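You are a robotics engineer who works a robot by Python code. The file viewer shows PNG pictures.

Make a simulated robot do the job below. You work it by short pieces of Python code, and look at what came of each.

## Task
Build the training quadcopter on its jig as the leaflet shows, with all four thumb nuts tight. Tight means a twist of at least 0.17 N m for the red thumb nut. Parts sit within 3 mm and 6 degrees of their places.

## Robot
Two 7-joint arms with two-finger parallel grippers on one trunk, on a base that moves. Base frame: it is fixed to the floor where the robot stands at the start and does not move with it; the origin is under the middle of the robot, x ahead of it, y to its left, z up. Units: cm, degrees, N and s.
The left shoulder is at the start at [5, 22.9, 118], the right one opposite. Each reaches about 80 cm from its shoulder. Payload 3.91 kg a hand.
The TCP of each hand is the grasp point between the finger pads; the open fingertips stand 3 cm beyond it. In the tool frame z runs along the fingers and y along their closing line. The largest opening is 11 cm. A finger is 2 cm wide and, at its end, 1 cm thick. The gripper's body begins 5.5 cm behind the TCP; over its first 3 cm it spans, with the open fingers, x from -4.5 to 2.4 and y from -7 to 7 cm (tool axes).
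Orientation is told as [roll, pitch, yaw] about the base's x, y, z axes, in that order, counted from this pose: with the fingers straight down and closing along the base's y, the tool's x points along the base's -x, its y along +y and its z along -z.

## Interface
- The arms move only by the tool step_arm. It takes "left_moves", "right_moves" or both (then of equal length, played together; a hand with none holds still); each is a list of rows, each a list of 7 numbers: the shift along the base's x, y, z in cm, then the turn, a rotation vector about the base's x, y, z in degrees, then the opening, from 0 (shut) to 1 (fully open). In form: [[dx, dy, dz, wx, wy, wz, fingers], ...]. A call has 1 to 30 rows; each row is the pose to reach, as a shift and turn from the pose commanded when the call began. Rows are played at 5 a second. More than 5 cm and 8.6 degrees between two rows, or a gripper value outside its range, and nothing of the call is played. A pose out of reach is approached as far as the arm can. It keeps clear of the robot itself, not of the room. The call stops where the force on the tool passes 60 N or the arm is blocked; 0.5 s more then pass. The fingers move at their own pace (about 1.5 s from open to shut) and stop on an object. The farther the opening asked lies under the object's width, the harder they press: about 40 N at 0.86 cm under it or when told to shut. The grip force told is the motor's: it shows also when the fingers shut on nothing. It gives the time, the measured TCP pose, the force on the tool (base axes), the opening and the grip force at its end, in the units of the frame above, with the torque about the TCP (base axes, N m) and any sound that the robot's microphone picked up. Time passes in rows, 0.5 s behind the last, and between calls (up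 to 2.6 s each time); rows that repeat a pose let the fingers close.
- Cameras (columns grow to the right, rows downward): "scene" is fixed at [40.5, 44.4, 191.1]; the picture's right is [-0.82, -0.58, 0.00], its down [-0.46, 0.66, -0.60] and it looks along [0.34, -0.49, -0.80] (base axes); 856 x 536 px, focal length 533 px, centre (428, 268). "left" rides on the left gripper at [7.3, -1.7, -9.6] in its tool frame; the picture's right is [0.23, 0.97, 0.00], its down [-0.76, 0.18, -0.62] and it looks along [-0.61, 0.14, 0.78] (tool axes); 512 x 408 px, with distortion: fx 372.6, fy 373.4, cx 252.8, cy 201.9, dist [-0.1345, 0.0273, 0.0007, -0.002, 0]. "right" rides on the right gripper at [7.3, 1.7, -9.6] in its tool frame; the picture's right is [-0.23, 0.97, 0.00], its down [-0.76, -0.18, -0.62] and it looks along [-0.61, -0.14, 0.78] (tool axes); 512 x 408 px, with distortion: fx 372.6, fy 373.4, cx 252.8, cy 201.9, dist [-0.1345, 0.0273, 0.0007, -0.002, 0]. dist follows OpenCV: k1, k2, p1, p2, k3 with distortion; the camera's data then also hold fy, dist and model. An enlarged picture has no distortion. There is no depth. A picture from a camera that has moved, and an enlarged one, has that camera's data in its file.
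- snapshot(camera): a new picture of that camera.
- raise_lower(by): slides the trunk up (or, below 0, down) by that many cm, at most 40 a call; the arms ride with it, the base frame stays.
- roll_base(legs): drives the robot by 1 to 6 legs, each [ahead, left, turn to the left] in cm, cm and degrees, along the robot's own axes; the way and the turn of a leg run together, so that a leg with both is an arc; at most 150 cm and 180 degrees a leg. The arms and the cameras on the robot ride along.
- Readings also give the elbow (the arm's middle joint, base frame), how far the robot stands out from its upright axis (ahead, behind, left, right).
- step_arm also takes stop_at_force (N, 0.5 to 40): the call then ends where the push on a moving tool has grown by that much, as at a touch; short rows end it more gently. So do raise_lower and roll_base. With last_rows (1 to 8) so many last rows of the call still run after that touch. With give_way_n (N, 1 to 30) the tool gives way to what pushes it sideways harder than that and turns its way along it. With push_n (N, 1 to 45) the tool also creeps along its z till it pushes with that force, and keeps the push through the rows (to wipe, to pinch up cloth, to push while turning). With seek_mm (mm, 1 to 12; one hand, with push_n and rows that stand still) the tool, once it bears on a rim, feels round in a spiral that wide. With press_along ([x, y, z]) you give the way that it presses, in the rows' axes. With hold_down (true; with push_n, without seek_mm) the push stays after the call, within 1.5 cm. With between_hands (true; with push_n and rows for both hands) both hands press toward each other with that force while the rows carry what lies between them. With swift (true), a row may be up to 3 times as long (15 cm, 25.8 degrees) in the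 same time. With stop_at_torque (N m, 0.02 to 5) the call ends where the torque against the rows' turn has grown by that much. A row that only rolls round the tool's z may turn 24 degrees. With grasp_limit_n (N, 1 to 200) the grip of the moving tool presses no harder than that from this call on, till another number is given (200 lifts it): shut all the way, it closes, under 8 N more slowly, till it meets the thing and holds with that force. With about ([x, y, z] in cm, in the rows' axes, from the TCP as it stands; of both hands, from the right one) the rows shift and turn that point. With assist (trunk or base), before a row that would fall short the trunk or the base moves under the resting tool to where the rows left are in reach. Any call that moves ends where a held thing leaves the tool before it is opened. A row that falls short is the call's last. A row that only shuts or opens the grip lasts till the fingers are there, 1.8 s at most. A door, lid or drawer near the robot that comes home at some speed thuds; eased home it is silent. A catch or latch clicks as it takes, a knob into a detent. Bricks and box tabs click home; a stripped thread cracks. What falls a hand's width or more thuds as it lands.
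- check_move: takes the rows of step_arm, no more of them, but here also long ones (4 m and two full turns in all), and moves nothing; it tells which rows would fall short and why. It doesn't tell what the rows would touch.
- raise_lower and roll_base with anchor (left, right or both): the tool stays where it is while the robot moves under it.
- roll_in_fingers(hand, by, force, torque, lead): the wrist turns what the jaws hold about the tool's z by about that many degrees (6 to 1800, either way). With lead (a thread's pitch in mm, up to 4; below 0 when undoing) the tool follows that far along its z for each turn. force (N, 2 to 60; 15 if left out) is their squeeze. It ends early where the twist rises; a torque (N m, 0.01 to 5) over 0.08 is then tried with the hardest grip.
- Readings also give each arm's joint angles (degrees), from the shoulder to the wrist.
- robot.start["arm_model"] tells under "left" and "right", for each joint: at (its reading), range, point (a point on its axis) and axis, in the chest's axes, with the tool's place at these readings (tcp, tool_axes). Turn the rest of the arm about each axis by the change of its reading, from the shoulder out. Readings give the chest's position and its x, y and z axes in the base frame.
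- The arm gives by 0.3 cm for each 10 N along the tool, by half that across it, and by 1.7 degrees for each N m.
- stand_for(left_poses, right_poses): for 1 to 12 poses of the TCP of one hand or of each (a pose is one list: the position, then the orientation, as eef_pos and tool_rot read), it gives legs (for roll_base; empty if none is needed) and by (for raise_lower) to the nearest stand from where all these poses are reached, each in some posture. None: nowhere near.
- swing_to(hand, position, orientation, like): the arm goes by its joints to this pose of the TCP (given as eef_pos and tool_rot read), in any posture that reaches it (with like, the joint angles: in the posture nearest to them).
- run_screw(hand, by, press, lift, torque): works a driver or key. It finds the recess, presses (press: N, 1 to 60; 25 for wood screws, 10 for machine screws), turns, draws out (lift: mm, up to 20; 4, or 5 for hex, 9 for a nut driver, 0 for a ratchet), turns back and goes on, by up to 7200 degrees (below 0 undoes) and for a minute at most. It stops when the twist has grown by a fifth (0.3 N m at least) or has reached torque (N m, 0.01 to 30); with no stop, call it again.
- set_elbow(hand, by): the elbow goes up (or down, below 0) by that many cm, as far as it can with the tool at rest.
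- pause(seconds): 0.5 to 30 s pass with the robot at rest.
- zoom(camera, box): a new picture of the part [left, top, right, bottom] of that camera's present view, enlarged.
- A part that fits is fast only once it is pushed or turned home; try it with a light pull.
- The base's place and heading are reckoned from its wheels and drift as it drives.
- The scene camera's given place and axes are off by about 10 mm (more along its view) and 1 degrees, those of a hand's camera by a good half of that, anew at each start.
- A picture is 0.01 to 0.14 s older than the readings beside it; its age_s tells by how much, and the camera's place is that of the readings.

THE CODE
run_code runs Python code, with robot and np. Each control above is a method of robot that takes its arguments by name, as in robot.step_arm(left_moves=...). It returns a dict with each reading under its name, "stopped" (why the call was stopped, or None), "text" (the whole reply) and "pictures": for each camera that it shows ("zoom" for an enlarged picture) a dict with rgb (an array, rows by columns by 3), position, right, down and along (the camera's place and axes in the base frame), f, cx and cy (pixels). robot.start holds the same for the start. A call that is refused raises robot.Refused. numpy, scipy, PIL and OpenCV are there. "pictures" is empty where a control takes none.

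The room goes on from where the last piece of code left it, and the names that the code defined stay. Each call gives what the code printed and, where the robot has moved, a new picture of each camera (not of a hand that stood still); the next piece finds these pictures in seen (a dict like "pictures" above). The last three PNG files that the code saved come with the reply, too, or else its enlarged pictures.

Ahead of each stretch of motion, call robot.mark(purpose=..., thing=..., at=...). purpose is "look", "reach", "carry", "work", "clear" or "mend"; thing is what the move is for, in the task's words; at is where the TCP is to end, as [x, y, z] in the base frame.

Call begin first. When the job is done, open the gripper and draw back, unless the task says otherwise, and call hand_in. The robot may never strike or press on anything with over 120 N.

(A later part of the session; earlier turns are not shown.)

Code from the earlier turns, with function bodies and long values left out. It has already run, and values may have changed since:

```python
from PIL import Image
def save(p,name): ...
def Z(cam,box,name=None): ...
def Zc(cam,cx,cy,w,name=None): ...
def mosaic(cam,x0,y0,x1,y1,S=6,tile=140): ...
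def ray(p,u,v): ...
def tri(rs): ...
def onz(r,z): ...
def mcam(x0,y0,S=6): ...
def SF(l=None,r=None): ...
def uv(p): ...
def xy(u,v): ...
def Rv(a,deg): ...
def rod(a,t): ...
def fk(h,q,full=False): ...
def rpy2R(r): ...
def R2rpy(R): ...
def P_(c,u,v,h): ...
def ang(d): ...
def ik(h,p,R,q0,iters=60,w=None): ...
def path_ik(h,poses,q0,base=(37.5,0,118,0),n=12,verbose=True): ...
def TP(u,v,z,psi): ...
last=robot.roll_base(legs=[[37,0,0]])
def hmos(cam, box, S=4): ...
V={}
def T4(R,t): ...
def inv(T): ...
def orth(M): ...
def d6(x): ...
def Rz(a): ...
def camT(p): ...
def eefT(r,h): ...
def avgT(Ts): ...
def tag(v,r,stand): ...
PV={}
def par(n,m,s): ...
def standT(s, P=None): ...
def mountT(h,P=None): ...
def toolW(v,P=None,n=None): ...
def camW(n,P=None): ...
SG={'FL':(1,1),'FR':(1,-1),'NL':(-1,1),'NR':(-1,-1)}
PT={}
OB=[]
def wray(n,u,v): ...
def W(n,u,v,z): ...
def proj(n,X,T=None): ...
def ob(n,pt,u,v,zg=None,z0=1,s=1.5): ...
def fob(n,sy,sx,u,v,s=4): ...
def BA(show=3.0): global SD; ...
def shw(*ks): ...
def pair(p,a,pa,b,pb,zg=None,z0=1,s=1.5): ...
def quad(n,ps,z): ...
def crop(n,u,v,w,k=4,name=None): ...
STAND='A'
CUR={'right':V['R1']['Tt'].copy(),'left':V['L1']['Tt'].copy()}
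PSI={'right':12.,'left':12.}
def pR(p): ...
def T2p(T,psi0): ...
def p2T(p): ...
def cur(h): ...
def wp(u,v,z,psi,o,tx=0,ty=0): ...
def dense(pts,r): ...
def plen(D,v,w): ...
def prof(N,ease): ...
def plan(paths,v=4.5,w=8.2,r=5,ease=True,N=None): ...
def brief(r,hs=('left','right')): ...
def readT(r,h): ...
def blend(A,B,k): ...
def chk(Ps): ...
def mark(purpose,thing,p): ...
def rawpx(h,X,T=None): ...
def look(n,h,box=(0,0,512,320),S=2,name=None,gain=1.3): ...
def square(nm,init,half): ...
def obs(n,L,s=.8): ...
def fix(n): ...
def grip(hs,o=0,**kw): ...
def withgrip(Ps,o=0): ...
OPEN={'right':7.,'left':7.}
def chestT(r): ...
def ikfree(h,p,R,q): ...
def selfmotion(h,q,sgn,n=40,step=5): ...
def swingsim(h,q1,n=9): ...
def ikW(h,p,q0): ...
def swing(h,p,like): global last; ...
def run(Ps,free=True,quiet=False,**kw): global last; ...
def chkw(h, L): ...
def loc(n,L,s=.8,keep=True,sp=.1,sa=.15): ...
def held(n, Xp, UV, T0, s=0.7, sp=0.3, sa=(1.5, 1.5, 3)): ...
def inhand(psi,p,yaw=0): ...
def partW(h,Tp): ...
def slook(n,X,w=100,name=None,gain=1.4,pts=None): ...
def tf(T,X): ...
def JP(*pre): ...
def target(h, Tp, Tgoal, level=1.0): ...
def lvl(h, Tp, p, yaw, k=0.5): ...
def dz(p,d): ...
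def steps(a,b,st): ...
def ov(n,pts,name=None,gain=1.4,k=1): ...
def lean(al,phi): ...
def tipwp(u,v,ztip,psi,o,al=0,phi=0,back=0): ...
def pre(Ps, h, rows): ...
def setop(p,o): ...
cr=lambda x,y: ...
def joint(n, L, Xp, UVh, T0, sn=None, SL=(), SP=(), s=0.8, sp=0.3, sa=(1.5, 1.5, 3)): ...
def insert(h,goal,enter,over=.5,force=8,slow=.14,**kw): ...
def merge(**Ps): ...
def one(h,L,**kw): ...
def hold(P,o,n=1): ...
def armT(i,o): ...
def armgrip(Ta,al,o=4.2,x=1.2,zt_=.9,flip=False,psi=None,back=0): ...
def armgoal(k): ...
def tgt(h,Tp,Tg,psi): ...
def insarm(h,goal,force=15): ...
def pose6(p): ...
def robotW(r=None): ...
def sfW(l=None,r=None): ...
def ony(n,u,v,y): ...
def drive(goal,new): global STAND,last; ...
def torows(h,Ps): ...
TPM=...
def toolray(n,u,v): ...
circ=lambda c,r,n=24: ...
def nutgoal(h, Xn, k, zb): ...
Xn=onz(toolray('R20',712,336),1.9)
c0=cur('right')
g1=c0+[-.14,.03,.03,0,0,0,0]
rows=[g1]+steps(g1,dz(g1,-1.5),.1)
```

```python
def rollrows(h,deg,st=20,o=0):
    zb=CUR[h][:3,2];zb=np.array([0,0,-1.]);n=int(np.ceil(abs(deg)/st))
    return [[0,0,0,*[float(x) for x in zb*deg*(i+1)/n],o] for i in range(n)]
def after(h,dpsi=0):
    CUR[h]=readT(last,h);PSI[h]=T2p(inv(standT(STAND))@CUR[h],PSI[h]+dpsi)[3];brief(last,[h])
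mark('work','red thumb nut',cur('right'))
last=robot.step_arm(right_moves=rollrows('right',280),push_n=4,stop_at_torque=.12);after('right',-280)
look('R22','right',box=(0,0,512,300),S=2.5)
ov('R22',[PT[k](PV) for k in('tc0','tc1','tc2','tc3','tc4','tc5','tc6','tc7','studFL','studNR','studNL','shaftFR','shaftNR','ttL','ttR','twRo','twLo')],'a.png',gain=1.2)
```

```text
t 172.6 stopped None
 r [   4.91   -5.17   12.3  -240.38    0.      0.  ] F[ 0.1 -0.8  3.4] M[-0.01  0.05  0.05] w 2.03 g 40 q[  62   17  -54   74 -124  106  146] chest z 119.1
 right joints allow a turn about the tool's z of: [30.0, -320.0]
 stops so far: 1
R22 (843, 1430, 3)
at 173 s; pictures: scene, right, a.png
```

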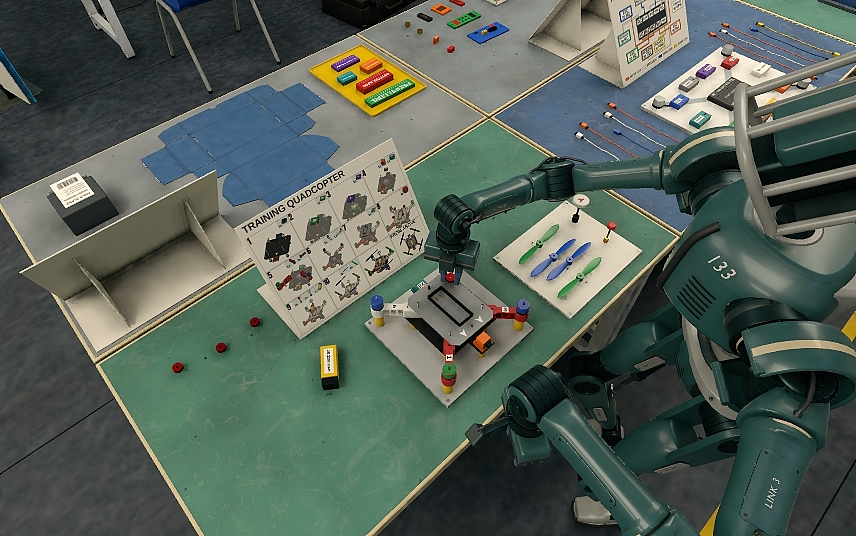

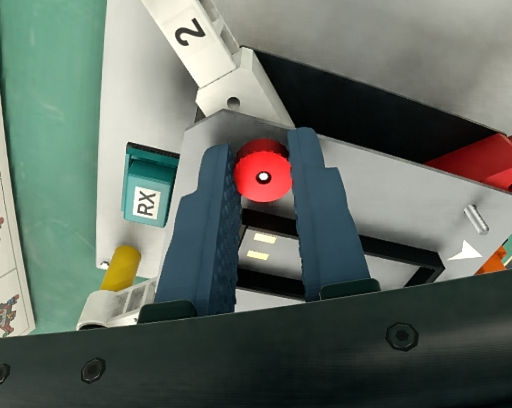

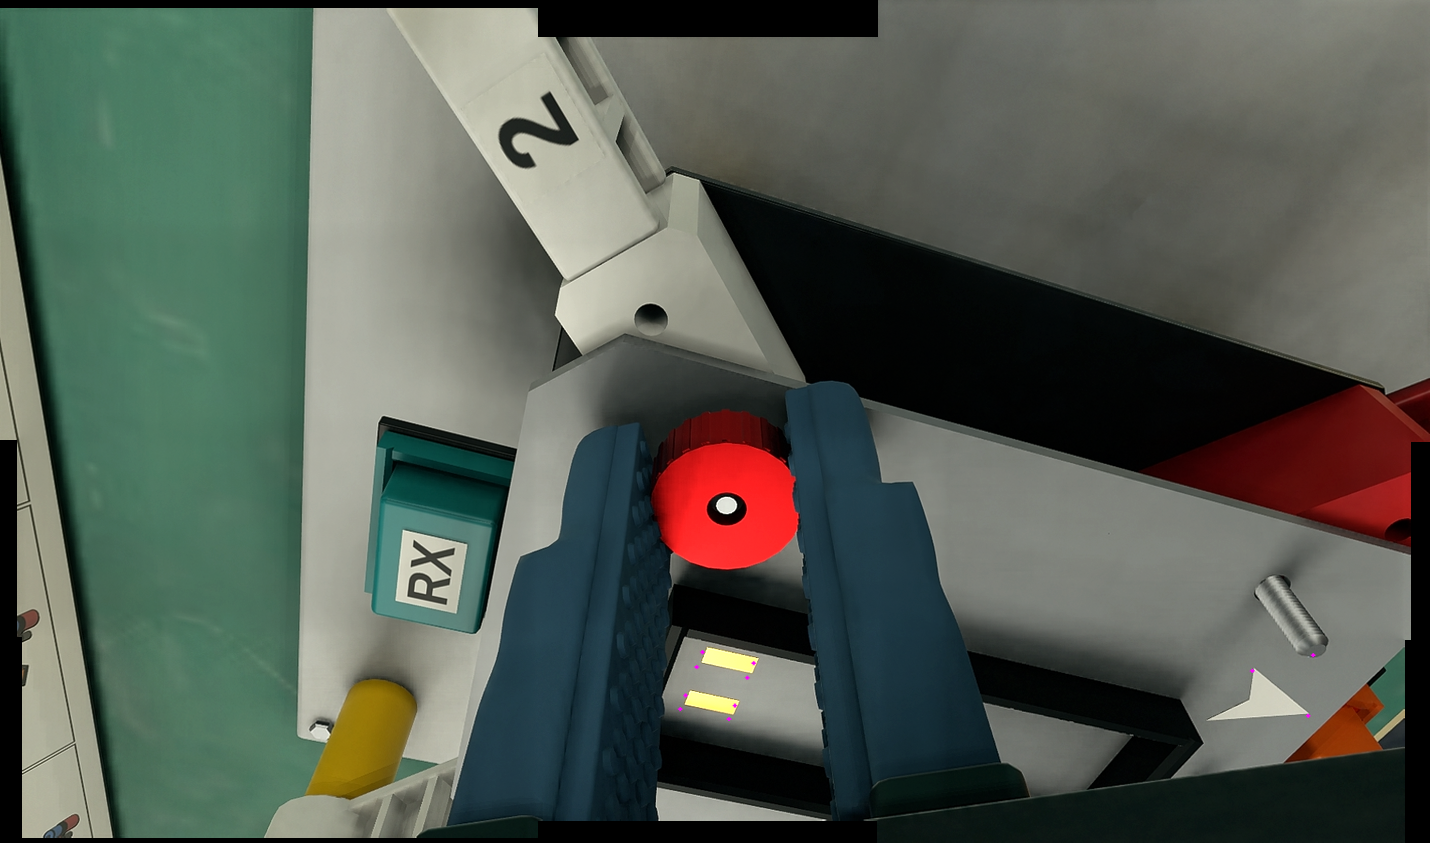

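```python
loc('R22',[('tc5',706,646),('tc6',759,657),('tc7',754,673),('tc4',701,662),('tc1',689,690),('tc2',740,700),('tc3',735,715),('tc0',685,704),('ttR',1310,714),('twRo',1255,668),('twRi',1207,720),('boltFL',320,731)],keep=False)
Xn=onz(toolray('R22',727,509),1.9);print(Xn,tf(inv(standT(STAND))@CUR['right'],Xn))
last=robot.roll_in_fingers(hand='right',by=1500,force=15,torque=.25,lead=1.0);print(last['text']);after('right')
```

```text
R22 dv [-0.03 -0.13 -0.11 -0.05  0.3  -0.26] res [[1.7, 1.0], [-0.4, 1.2], [-2.0, -0.2], [0.7, -0.2], [1.3, 0.4], [-0.6, 0.8], [-1.7, -0.7], [-0.2, 0.2], [0.4, -1.0], [0.1, -0.5], [0.2, -0.1], [0.3, -1.2]]
fix right [   5.05   -5.04   12.41 -240.15   -0.29   -0.11    0.  ]
[-0.11 -0.02  1.9 ] [ 5.01 -4.95 10.51]
t: 238.0
left_eef_pos: [47.54, 10.61, 102.93]
left_tool_rot: [0.3, -0.1, -137.7]
left_wrist_force: [0.3, -0.1, 0.3]
left_mean force: [0.16, 0.14, 0.24]
left_moment: [0.02, 0.0, 0.03]
left_width: 4.15
left_finger_force: 0.0
left_joint angles: [91.8, 64.5, -86.9, 113.7, -87.2, 93.9, 62.5]
left_elbow: [18.63, 19.11, 119.83]
right_eef_pos: [78.85, -17.94, 93.86]
right_tool_rot: [0.4, 0.3, 95.6]
right_wrist_force: [0.1, 0.1, 0.2]
right_mean force: [-0.03, 0.28, -0.09]
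right_moment: [-0.03, -0.01, 0.0]
right_width: 3.3
right_finger_force: 0.0
right_joint angles: [71.2, 21.1, -70.3, 73.0, -110.2, 97.0, 161.1]
right_elbow: [70.19, -46.56, 109.9]
trunk travel left (down, up): [-41.1, 9.2]
robot x, y, heading: [25.11, -34.68, 29.0]
stands out: [60.8, 29.5, 56.4, 39.5]
chest position: [25.38, -34.35, 119.07]
chest axes: [[0.8741, 0.4858, 0.0], [-0.4858, 0.8741, 0.0], [0.0, 0.0, 1.0]]
stops so far: 1
fingers rolled: 1090.0
strokes: 7
t 238.0 stopped None
 r [   5.08   -5.05   11.97 -251.49   -0.41    0.28] F[0.1 0.1 0.2] M[-0.03 -0.01  0.  ] w 3.30 g 0 q[  71   21  -70   73 -110   97  161] chest z 119.1
 stops so far: 1
 fingers rolled: 1090.0
 strokes: 7
at 238 s; pictures: scene, right
```

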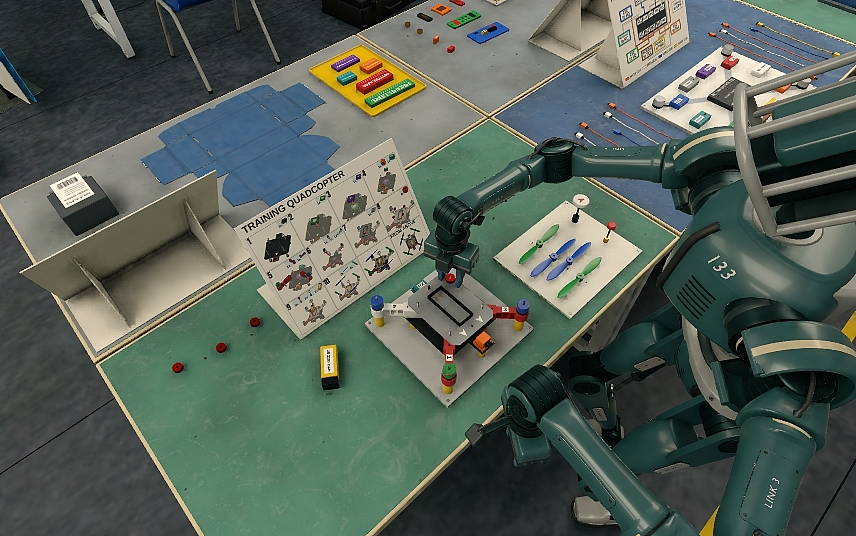

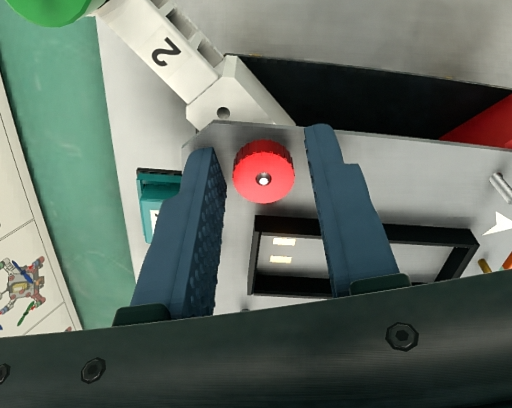

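```python
OPEN['right']=3.3
look('R23','right',box=(180,90,512,290),S=4)
ov('R23',[PT[k](PV) for k in('tc0','tc1','tc2','tc3','tc4','tc5','tc6','tc7','studFR','studNR','twRo','twRi')],'a.png',gain=1.1)
slook('s1',[5,-5,10],45,'b.png',pts=circ([5,-5,10.28],1.1,12)+[[5,-5,10.49]],gain=1.5)
```

```text
R23 (900, 1429, 3)
at 238 s; pictures: a.png, b.png
```

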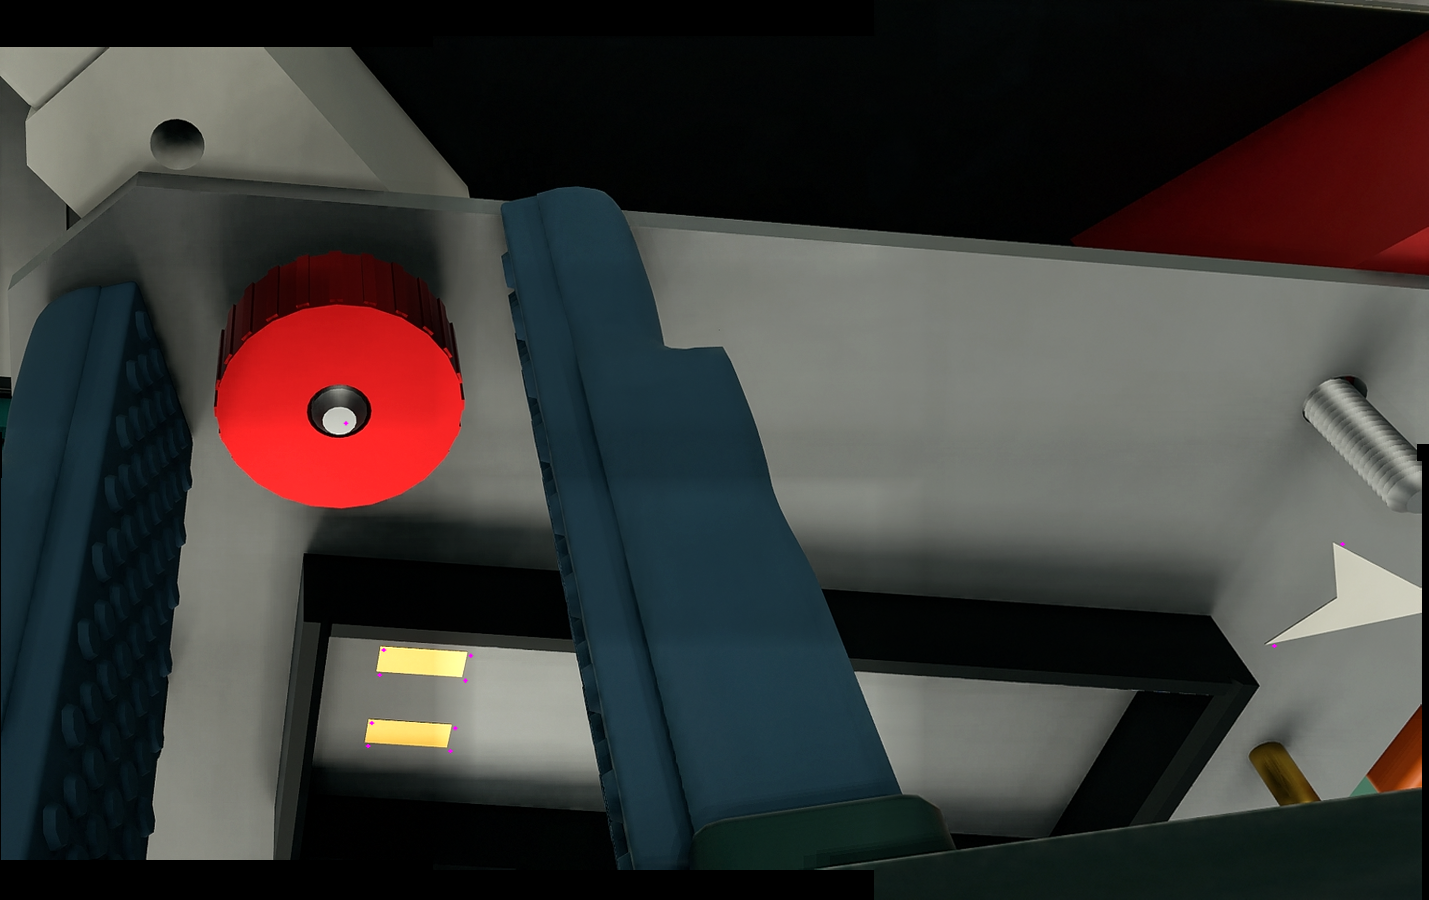

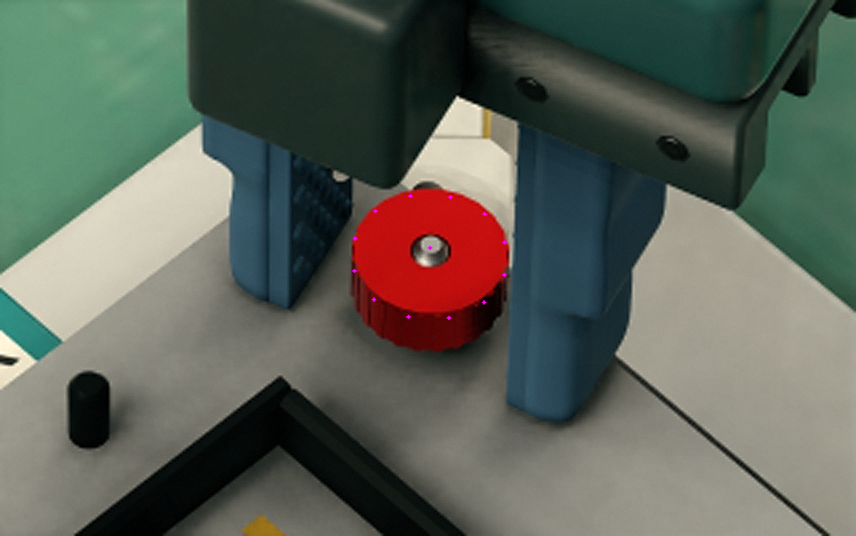

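```python
last=robot.roll_in_fingers(hand='right',by=540,force=15,torque=.25,lead=.8);after('right')
look('R24','right',box=(180,90,400,290),S=4,name='a.png',gain=1.1)
```

```text
t 289.5 stopped the twist at the wrist rose to the torque asked for
 r [   5.06   -5.05   11.98 -115.28   -0.23    0.22] F[ 0.2 -0.1 -0.2] M[ 0.   -0.01  0.01] w 3.38 g 0 q[  78   23  -81   73 -102   91   27] chest z 119.1
 stops so far: 1
 fingers rolled: 401.0
 strokes: 6
 stopped: the twist at the wrist rose to the torque asked for
R24 (832, 908, 3)
at 290 s; pictures: scene, right, a.png
```

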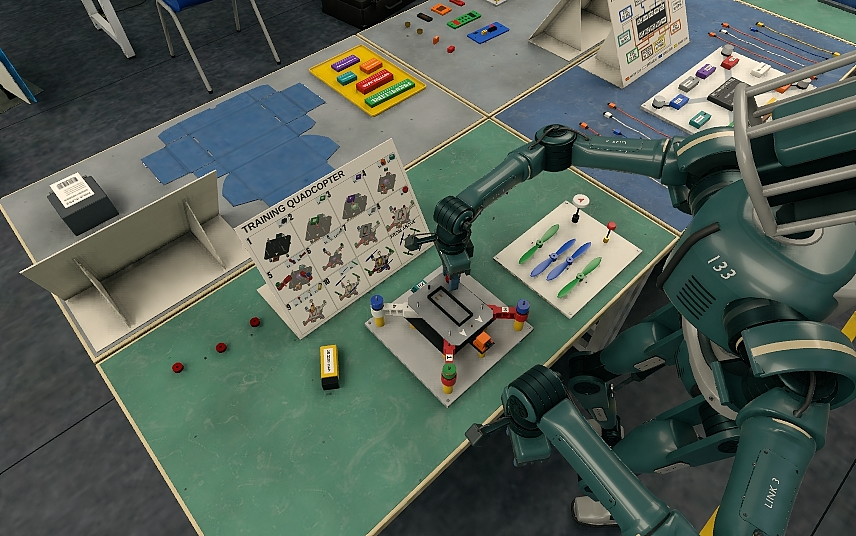

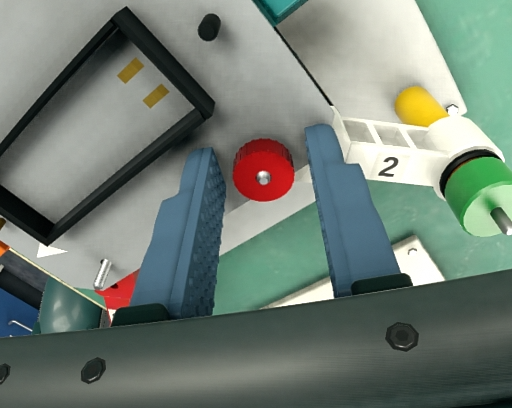

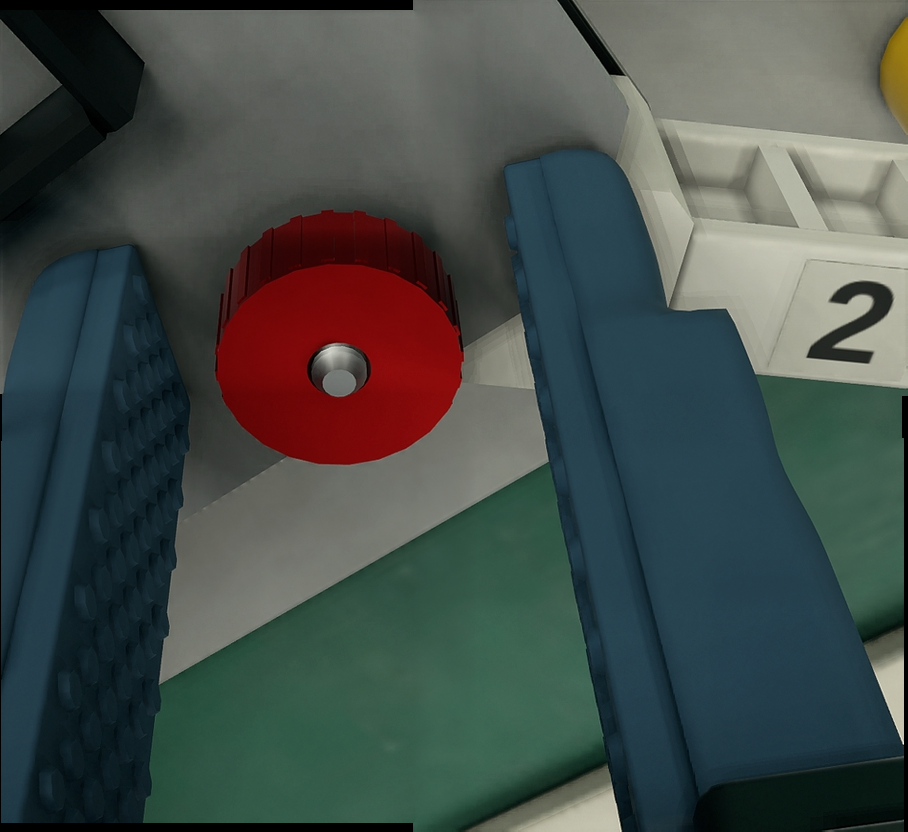

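```python
OPEN['right']=3.4;PSI['right']=-115
park=wp(-2,-33,22,-60,4.5)
mark('clear','red thumb nut',park)
P1=plan({'right':[dz(cur('right'),8),park]},r=3.5);q=chk(P1);run(P1)
mark('reach','red thumb nut',[33.4,51.4,3.3])
drive([-43.6,26,-50],'D')
look('L12','left',box=(0,0,512,300),S=2.5,name='a.png',gain=1.2)
```

```text
10 rows: every row is in reach
  right read-pred [-0.04  0.12  0.14] 0.24 deg
t 292.1 stopped None
 r [ -2.04 -32.88  22.14 -60.08   0.19  -0.12] F[-0.2  0.2 -0.2] M[-0.04  0.03  0.01] w 4.44 g 0 q[ 79  76 -69 136 -84  99 -17] chest z 119.1
 right joints allow a turn about the tool's z of: [190.0, -150.0]
 stops so far: 1
leg [-4.84 65.65] -92.0
t 298.4 stopped None
 l [  5.53  15.25  20.97 146.42  -0.11   0.19] F[ 0.6  0.  -0.8] M[-0.01 -0.02  0.  ] w 4.15 g 0 q[ 92  64 -87 114 -87  94  62]
 r [ -42.45  -15.44   22.08 -148.88   -0.03   -0.14] F[-0.3  0.1 -0.4] M[ 0.    0.   -0.03] w 4.44 g 0 q[ 79  76 -69 136 -84  99 -17] chest z 119.1
 stops so far: 1
 cut short: leg 1
robot [-43.31  25.7  -46.7   37.19]
L12 (843, 1430, 3)
at 298 s; pictures: scene, right, left, a.png
```

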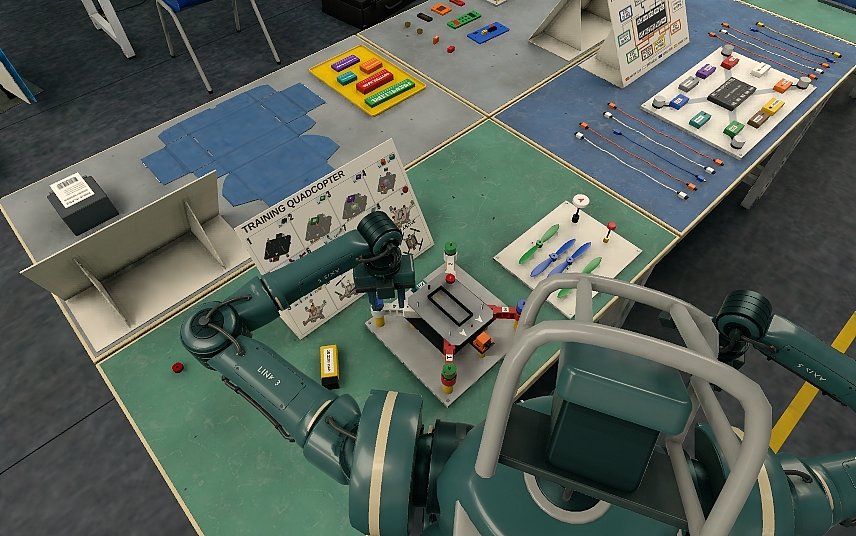

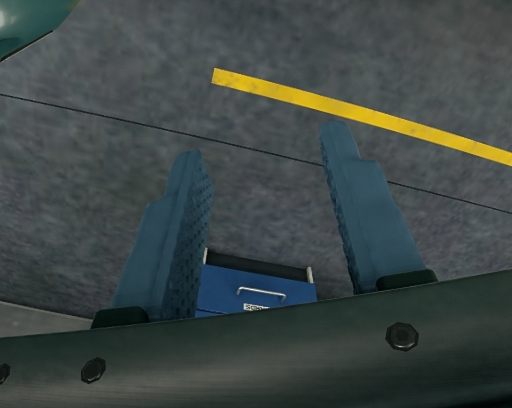

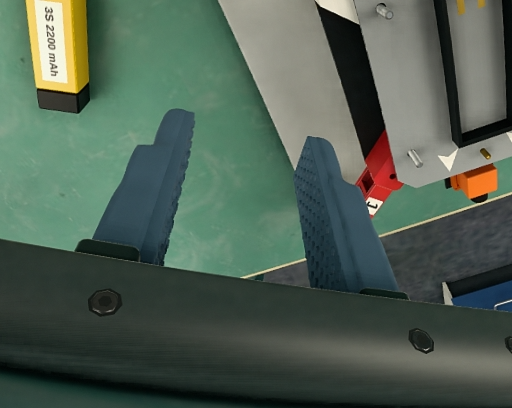

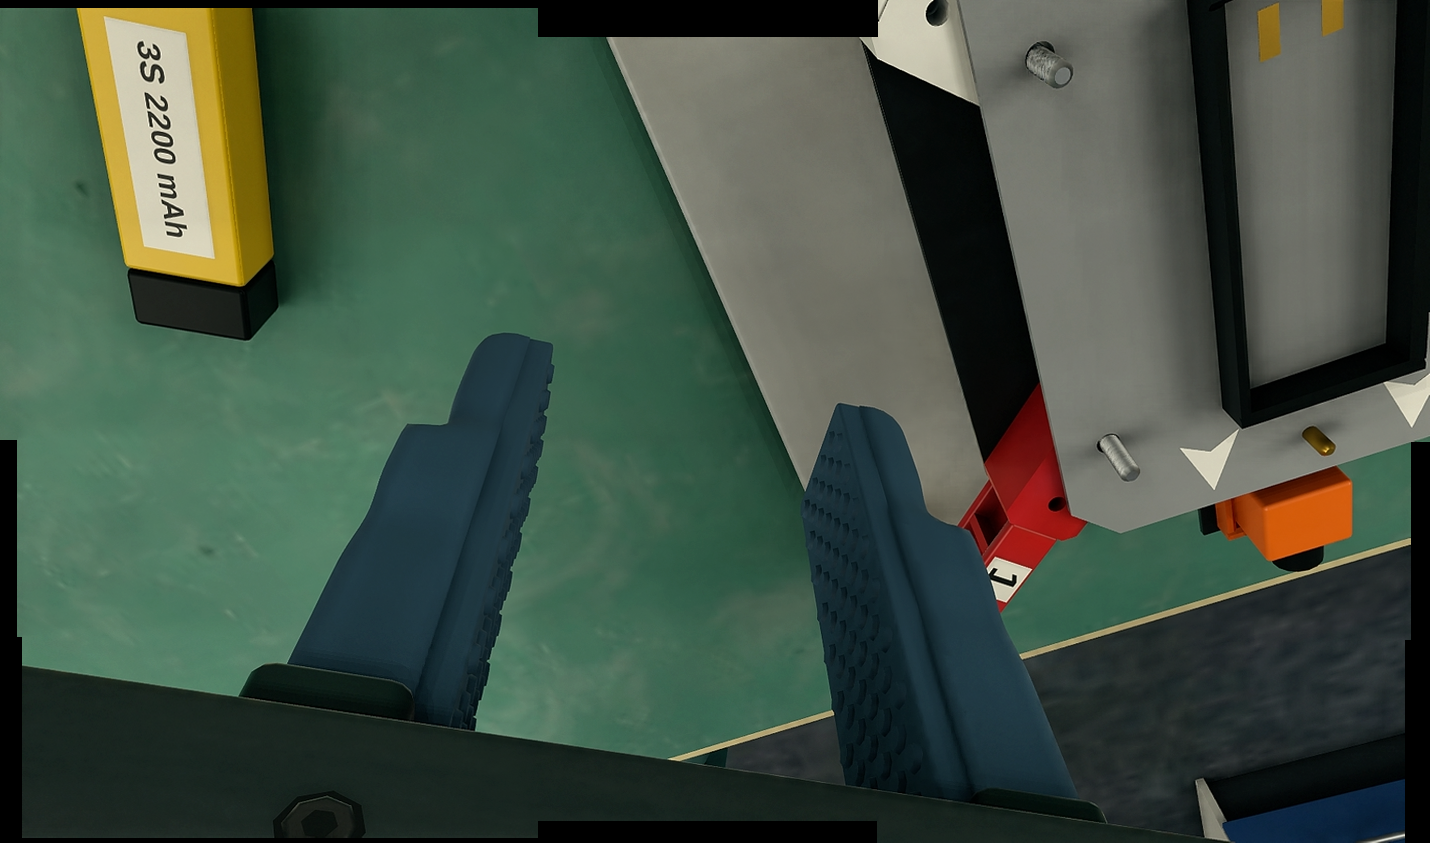

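```python
OB[:]=[o for o in OB if o[:2] not in[('R8','puFL'),('R8','puFR'),('sE','tc3'),('sE','tc5'),('sE','tc7')]]
obs('L12',[('bl0',181,31),('bl1',214,259),('bl2',143,246),('bl3',105,16),('studFL',1063,76),('studNL',1131,474),('ttL',1214,489),('twLo',1181,448),('ttR',1411,428),('tc2',1281,55),('tc3',1261,62)]);obs('L12',[('spL2',82,187),('spL3',206,550)],s=2.5)
BA();shw('dstC','dstD','dvL12','top','mount_left');fix('L12');print(robotW(),last['stands out'])
NUT={i:PT['nut%d'%i](PV) for i in(1,2,3)};print(NUT)
for i,ps in((1,270),(2,270),(3,270),(3,180)):
    print(i,ps,end=' ');chkw('left',[wp(20,42,20,ps,4),wp(*NUT[i][:2],9,ps,4),wp(*NUT[i][:2],3.3,ps,4)])
```

```text
rms 0.59808331941407 fing 2.935176628049248
  bad ('sE', 'twRo', 679, 495, 0.8) [-0.81  2.88]
  bad ('L12', 'bl0', 181, 31, 0.8) [4.2  1.65]
dstC [-0.162, -0.357, -0.512] +- [0.087, 0.088, 0.107]
dstD [1.655, 1.188, 2.308] +- [0.114, 0.113, 0.156]
dvL12 [-0.001, 0.008, -0.031, -0.109, -0.019, 0.045] +- [0.07, 0.07, 0.031, 0.073, 0.087, 0.099]
top [-0.015, -0.002, -0.359, 8.856] +- [0.009, 0.01, 0.082, 0.034]
mount_left [0.181, 0.253, 0.334, 0.54, 0.065, 0.422] +- [0.023, 0.036, 0.044, 0.066, 0.064, 0.055]
fix left [  4.77  13.14  21.   143.57  -0.17   0.3    4.2 ]
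[-43.53  25.94 -49.5   37.18] [50.6, 29.5, 56.3, 58.9]
{1: array([31.77, 32.51,  1.4 ]), 2: array([31.17, 41.71,  1.4 ]), 3: array([33.27, 51.29,  1.4 ])}
1 270 left 4 rows: every row is in reach
2 270 left 4 rows: every row is in reach
3 270 left 4 rows: every row is in reach
3 180 left 3 rows: every row is in reach
at 298 s; pictures: scene
```

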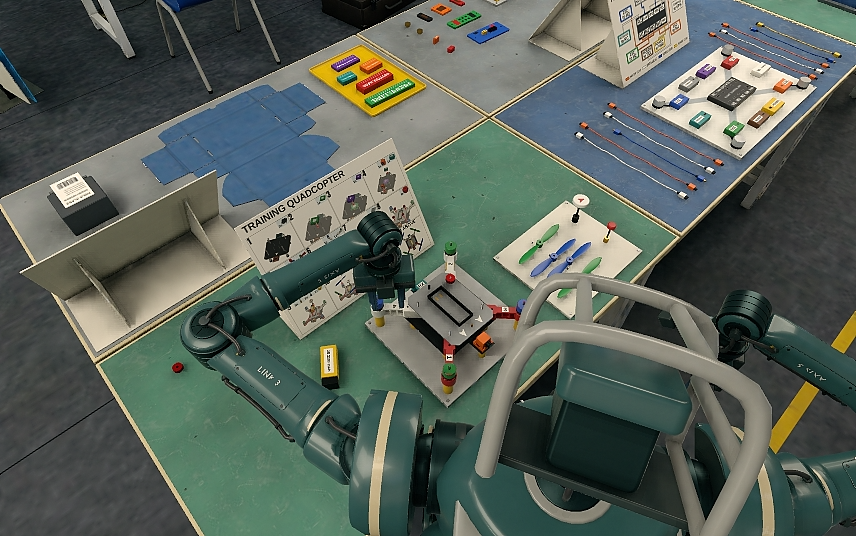

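```python
par('top2',[0,0,-.3,8.89],[.06,.06,.5,.04])
for k,X in TPM.items(): PT['T'+k]=(lambda P,X=np.array(X,float): Rz(P['top2'][2])@X+[P['top2'][0],P['top2'][1],P['top2'][3]])
OB[:]=[(o[0],'T'+o[1][1:])+o[2:] if o[0]=='L12' and o[1][0]=='t' else o for o in OB if o[:2]!=('L12','bl0')]
nh=wp(*NUT[3][:2],8.3,225,4.2)
mark('reach','red thumb nut',nh)
P1=plan({'left':[wp(17,39,19,190,4.2),dz(nh,3.5),nh]},r=[8,2.5]);q=chk(P1);run(P1)
look('L13','left',box=(120,0,512,200),S=2.5,name='a.png',gain=1.3)
```

```text
14 rows: every row is in reach
  left read-pred [0.11 0.04 0.08] 0.30 deg
t 301.6 stopped None
 l [ 33.38  51.33   8.38 224.81   0.21   0.07] F[ 0.2 -0.6  0.4] M[ 0.   -0.01 -0.02] w 4.15 g 0 q[ 72  81 -95  38 -73  74  49] chest z 119.3
 left joints allow a turn about the tool's z of: [220.0, -120.0]
 stops so far: 1
L13 (573, 1086, 3)
at 302 s; pictures: scene, left, a.png
```

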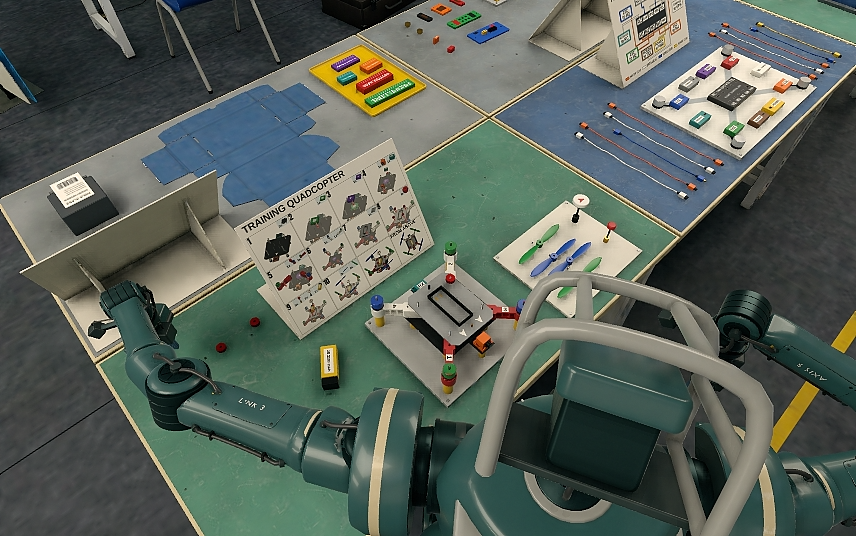

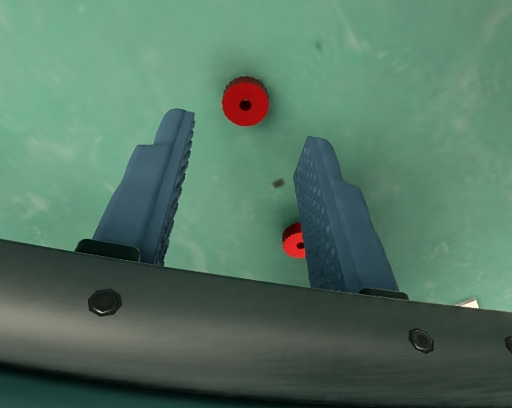

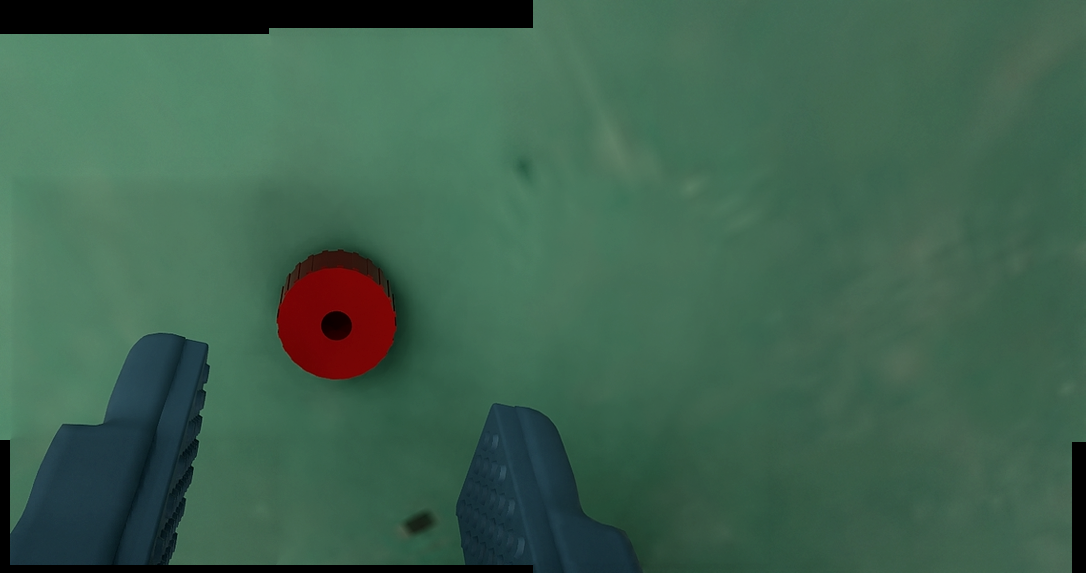

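```python
obs('L13',[('nut3',336,325)]);obs('L13',[('spL1',419,522)],s=2);BA();shw('dstD','dvL13','top2');fix('L13');N=PT['nut3'](PV);print(N)
ng=wp(N[0],N[1],3.3,225,3.8)
mark('reach','red thumb nut',ng)
run({'left':hold(one('left',[ng],v=1.6),0)})
hv=wp(-5,5,15.0,222,0)
mark('carry','red thumb nut',hv)
P1=plan({'left':[setop(ng,0)+[-5,-3,13,0,0,0,0],dz(hv,3)+[2,3,0,0,0,0,0],hv]},r=[7,2.5]);q=chk(P1);run(P1)
def expect(n,keys):
    out=[]
    for k in keys:
        u,v=proj(n,PT[k](PV));H,W_=V[n]['rgb'].shape[:2]
        if 0<u<W_ and 0<v<H: out.append((k,int(round(u)),int(round(v))))
    print(out)
TOPK=['T'+k for k in TPM]+['stud'+k for k in SG]+['shaft'+k for k in SG]
look('L14','left',box=(0,0,512,300),S=2.5,name='a.png',gain=1.2);expect('L14',TOPK)
slook('s1',[-4,4,11],80,'b.png',pts=JP('stud'),gain=1.4)
```

```text
rms 0.5404508799900322 fing 2.8958158658907007
dstD [1.672, 1.195, 2.357] +- [0.112, 0.108, 0.132]
dvL13 [-0.016, 0.016, -0.014, -0.005, -0.009, 0.006] +- [0.058, 0.063, 0.065, 0.099, 0.099, 0.099]
top2 [-0.015, -0.026, -0.573, 8.887] +- [0.024, 0.02, 0.1, 0.034]
fix left [ 33.39  51.25   8.4  224.81   0.14   0.07   4.2 ]
[33.28 51.31  1.41]
  left read-pred [ 0.19 -0.02 -0.11] 0.23 deg
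t 303.6 stopped None
 l [ 33.47  51.28   3.19 225.04   0.07   0.21] F[-0.3 -0.9  0.3] M[ 0.   -0.04 -0.01] w 2.06 g 40 q[ 62  74 -95  29 -64  68  44] chest z 119.3
 left joints allow a turn about the tool's z of: [210.0, -130.0]
 stops so far: 1
17 rows: every row is in reach
  left read-pred [-0.03 -0.07 -0.08] 0.45 deg
t 307.4 stopped None
 l [ -5.03   4.93  14.92 222.34  -0.01  -0.28] F[-0.5  0.   0.2] M[-0.02 -0.03  0.  ] w 2.06 g 40 q[ 80  44 -85 114 -97  91 161] chest z 119.3
 left joints allow a turn about the tool's z of: [330.0, -10.0]
 stops so far: 1
L14 (843, 1430, 3)
[('Tc0', 1275, 247), ('Tc1', 1280, 267), ('Tc2', 1221, 299), ('Tc3', 1214, 280), ('Tc4', 1292, 304), ('Tc5', 1297, 322), ('Tc6', 1239, 352), ('Tc7', 1233, 335), ('TtL', 647, 510), ('TtR', 776, 658), ('TwLo', 699, 439), ('TwRo', 861, 645), ('TwLi', 742, 493), ('TwRi', 828, 603), ('TnL', 702, 477), ('TnR', 827, 633), ('ThFR', 1395, 465), ('ThNL', 687, 342), ('ThNR', 932, 674), ('studNL', 686, 384), ('studNR', 949, 723), ('shaftNL', 60, 337)]
at 307 s; pictures: scene, left, a.png, b.png
```

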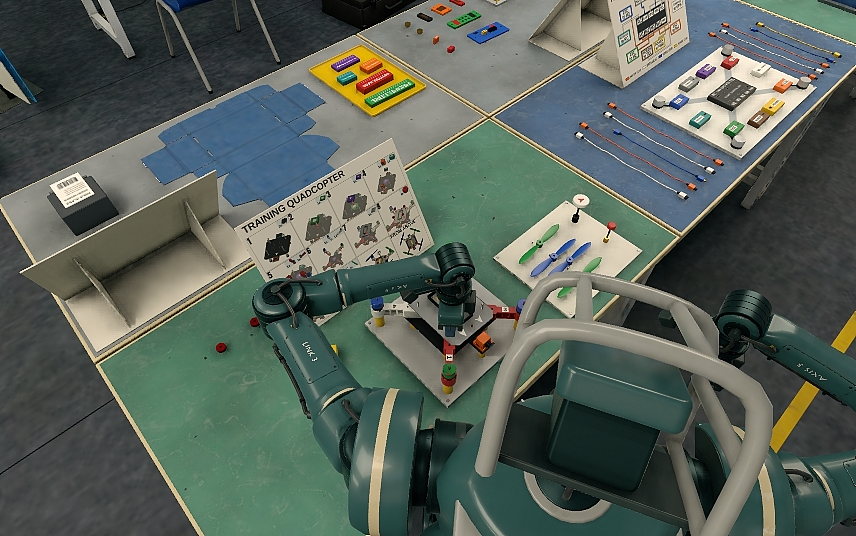

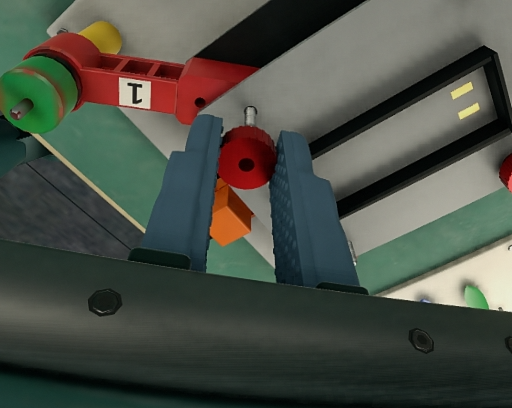

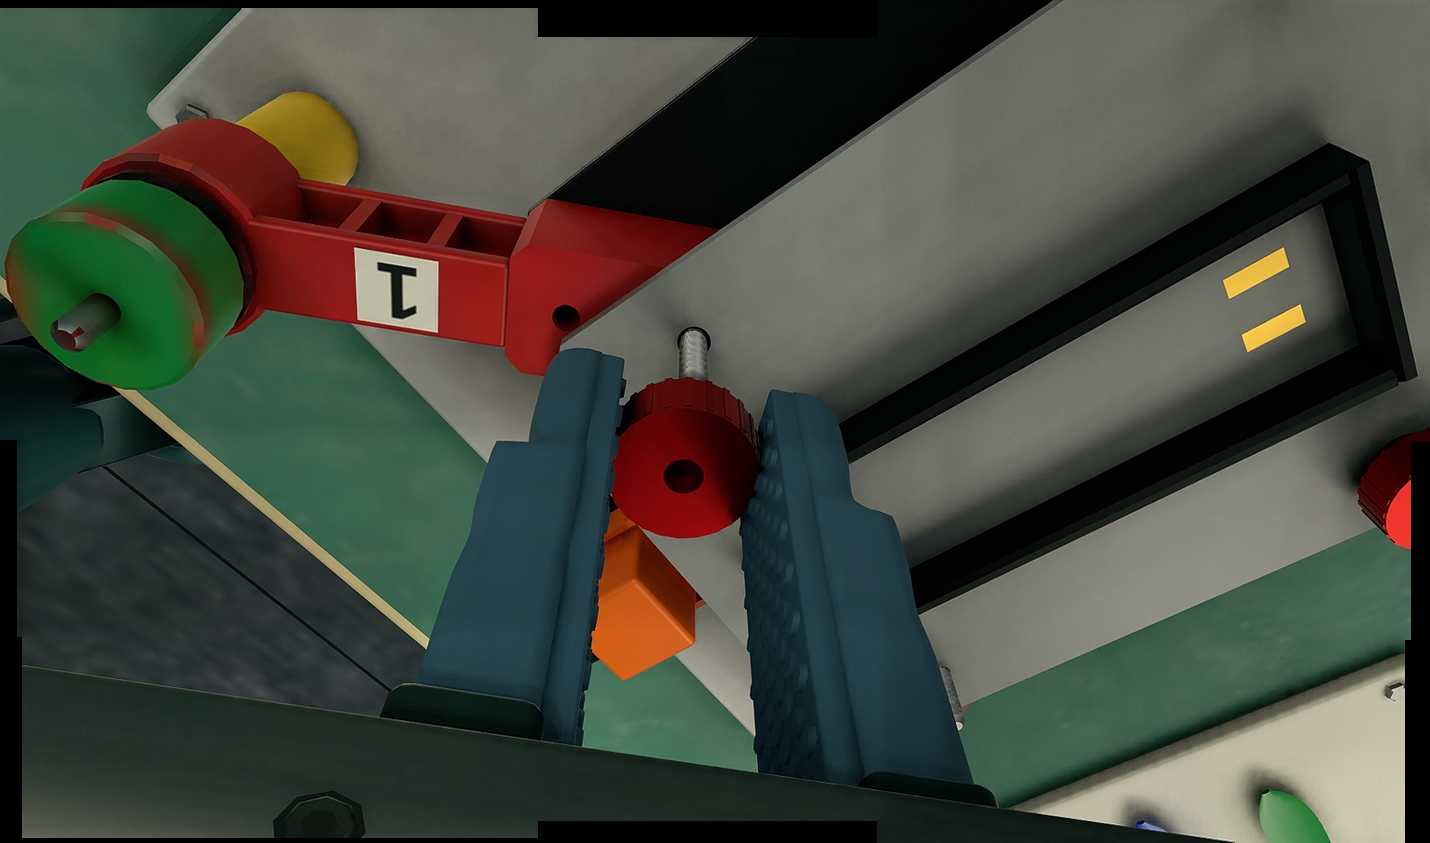

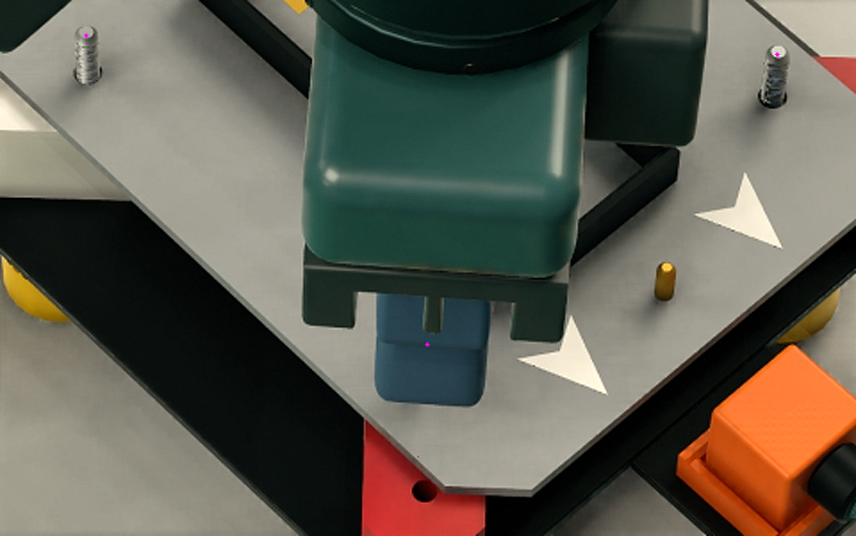

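```python
V['sF']=V['s1'];obs('sF',[('TtL',607,395),('TwLo',517,358),('TtR',782,249),('TwRi',694,214),('TwRo',745,172),('studFL',86,35),('studNR',777,53)],s=1.2)
PT['sbNL']=lambda P:np.array([-P['stud'][0],P['stud'][0],P['top2'][3]]);PT['sbFL']=lambda P:np.array([P['stud'][0],P['stud'][0],P['top2'][3]]);PT['sbNR']=lambda P:np.array([-P['stud'][0],-P['stud'][0],P['top2'][3]])
obs('L14',[('Tc0',1284,247),('Tc1',1290,266),('Tc2',1230,299),('Tc3',1223,280),('Tc4',1301,303),('Tc5',1306,322),('Tc6',1248,352),('Tc7',1241,334),('shaftNL',66,338),('sbNL',693.5,342)],s=1)
BA();shw('dstD','dvL14','top2','amNL');fix('L14')
def nutfit(n,u,v,k,zt_=1.9):
    h=V[n]['cam'];Xn=onz(toolray(n,u,v),zt_);Tw=inv(standT(STAND))@CUR[h];print('in hand',Xn,'world',tf(Tw,Xn));s=SG[k]
    im=ov(n,list(tf(Tw,circ(Xn,1.1)))+circ([5*s[0],5*s[1],8.89],.25,8),k=3,gain=1.5);Image.fromarray(im[int(v*3)-520:int(v*3)+230,int(u*3)-330:int(u*3)+330]).save('a.png');return Xn
Xn=nutfit('L14',684,476,'NL')
```

```text
rms 0.5464204535482181 fing 2.9268847102461906
dstD [1.693, 1.162, 2.337] +- [0.097, 0.096, 0.12]
dvL14 [-0.031, -0.067, -0.011, 0.028, -0.026, -0.069] +- [0.047, 0.052, 0.037, 0.093, 0.098, 0.083]
top2 [0.012, -0.032, -0.535, 8.905] +- [0.011, 0.012, 0.078, 0.027]
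amNL [-0.043, -0.019, 0.035] +- [0.039, 0.027, 0.043]
fix left [ -5.13   5.04  14.95 222.32   0.    -0.13   0.  ]
in hand [-0.12  0.02  1.9 ] world [-5.2   4.94 13.05]
at 307 s; pictures: a.png
```

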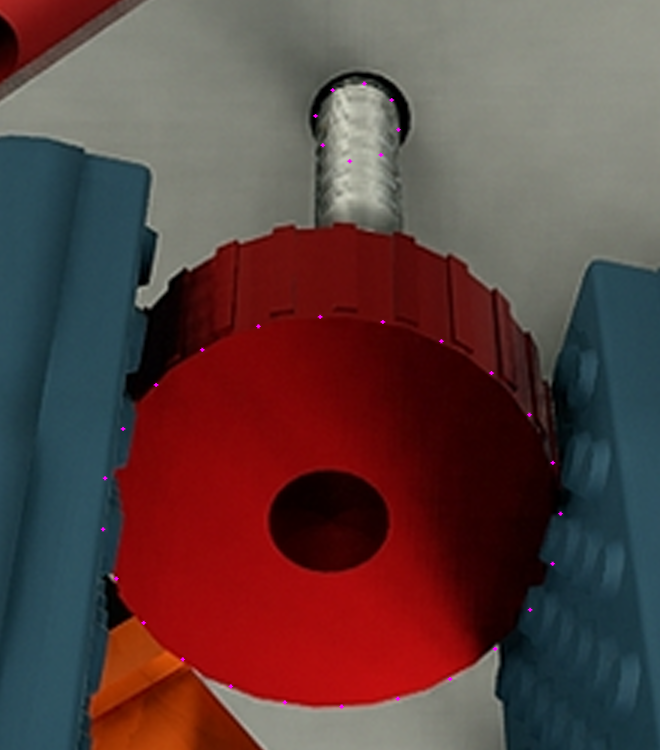

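```python
def nutdown(h,Xn,k):
    goal=nutgoal(h,Xn,k,10.5);print(goal);mark('carry','red thumb nut',goal)
    rows=steps(cur(h),dz(goal,.4),.25)+[dz(goal,.25)]+steps(dz(goal,.25),dz(goal,-.5),.11)+steps(dz(goal,-.5),dz(goal,-1.7),.15)
    run({h:np.array(rows)},stop_at_force=4);print('nut bottom',cur(h)[2]-3.3)
nutdown('left',Xn,'NL')
look('L15','left',box=(180,60,340,220),S=4,name='a.png',gain=1.4)
```

```text
[ -4.92   5.1   13.8  222.32   0.     0.     0.  ]
  left read-pred [-0.07 -0.05  0.31] 0.32 deg
t 312.1 stopped stopped in row 20 (left hand): the force on the tool changed by as much as was asked; the commanded pose now lies on the row's line, as far along as the tool got
 l [ -4.99   5.04  12.41 222.36  -0.15  -0.28] F[ 1.  -0.   0.5] M[-0.06 -0.03  0.  ] w 2.06 g 40 q[  78   44  -87  113 -100   88  160] chest z 119.3
 left joints allow a turn about the tool's z of: [330.0, -10.0]
 stops so far: 1
 stopped in row 20 (left hand): the force on the tool changed by as much as was asked; the commanded pose now lies on the row's line, as far along as the tool got
nut bottom 9.109497275773617
L15 (658, 662, 3)
at 312 s; pictures: scene, left, a.png
```

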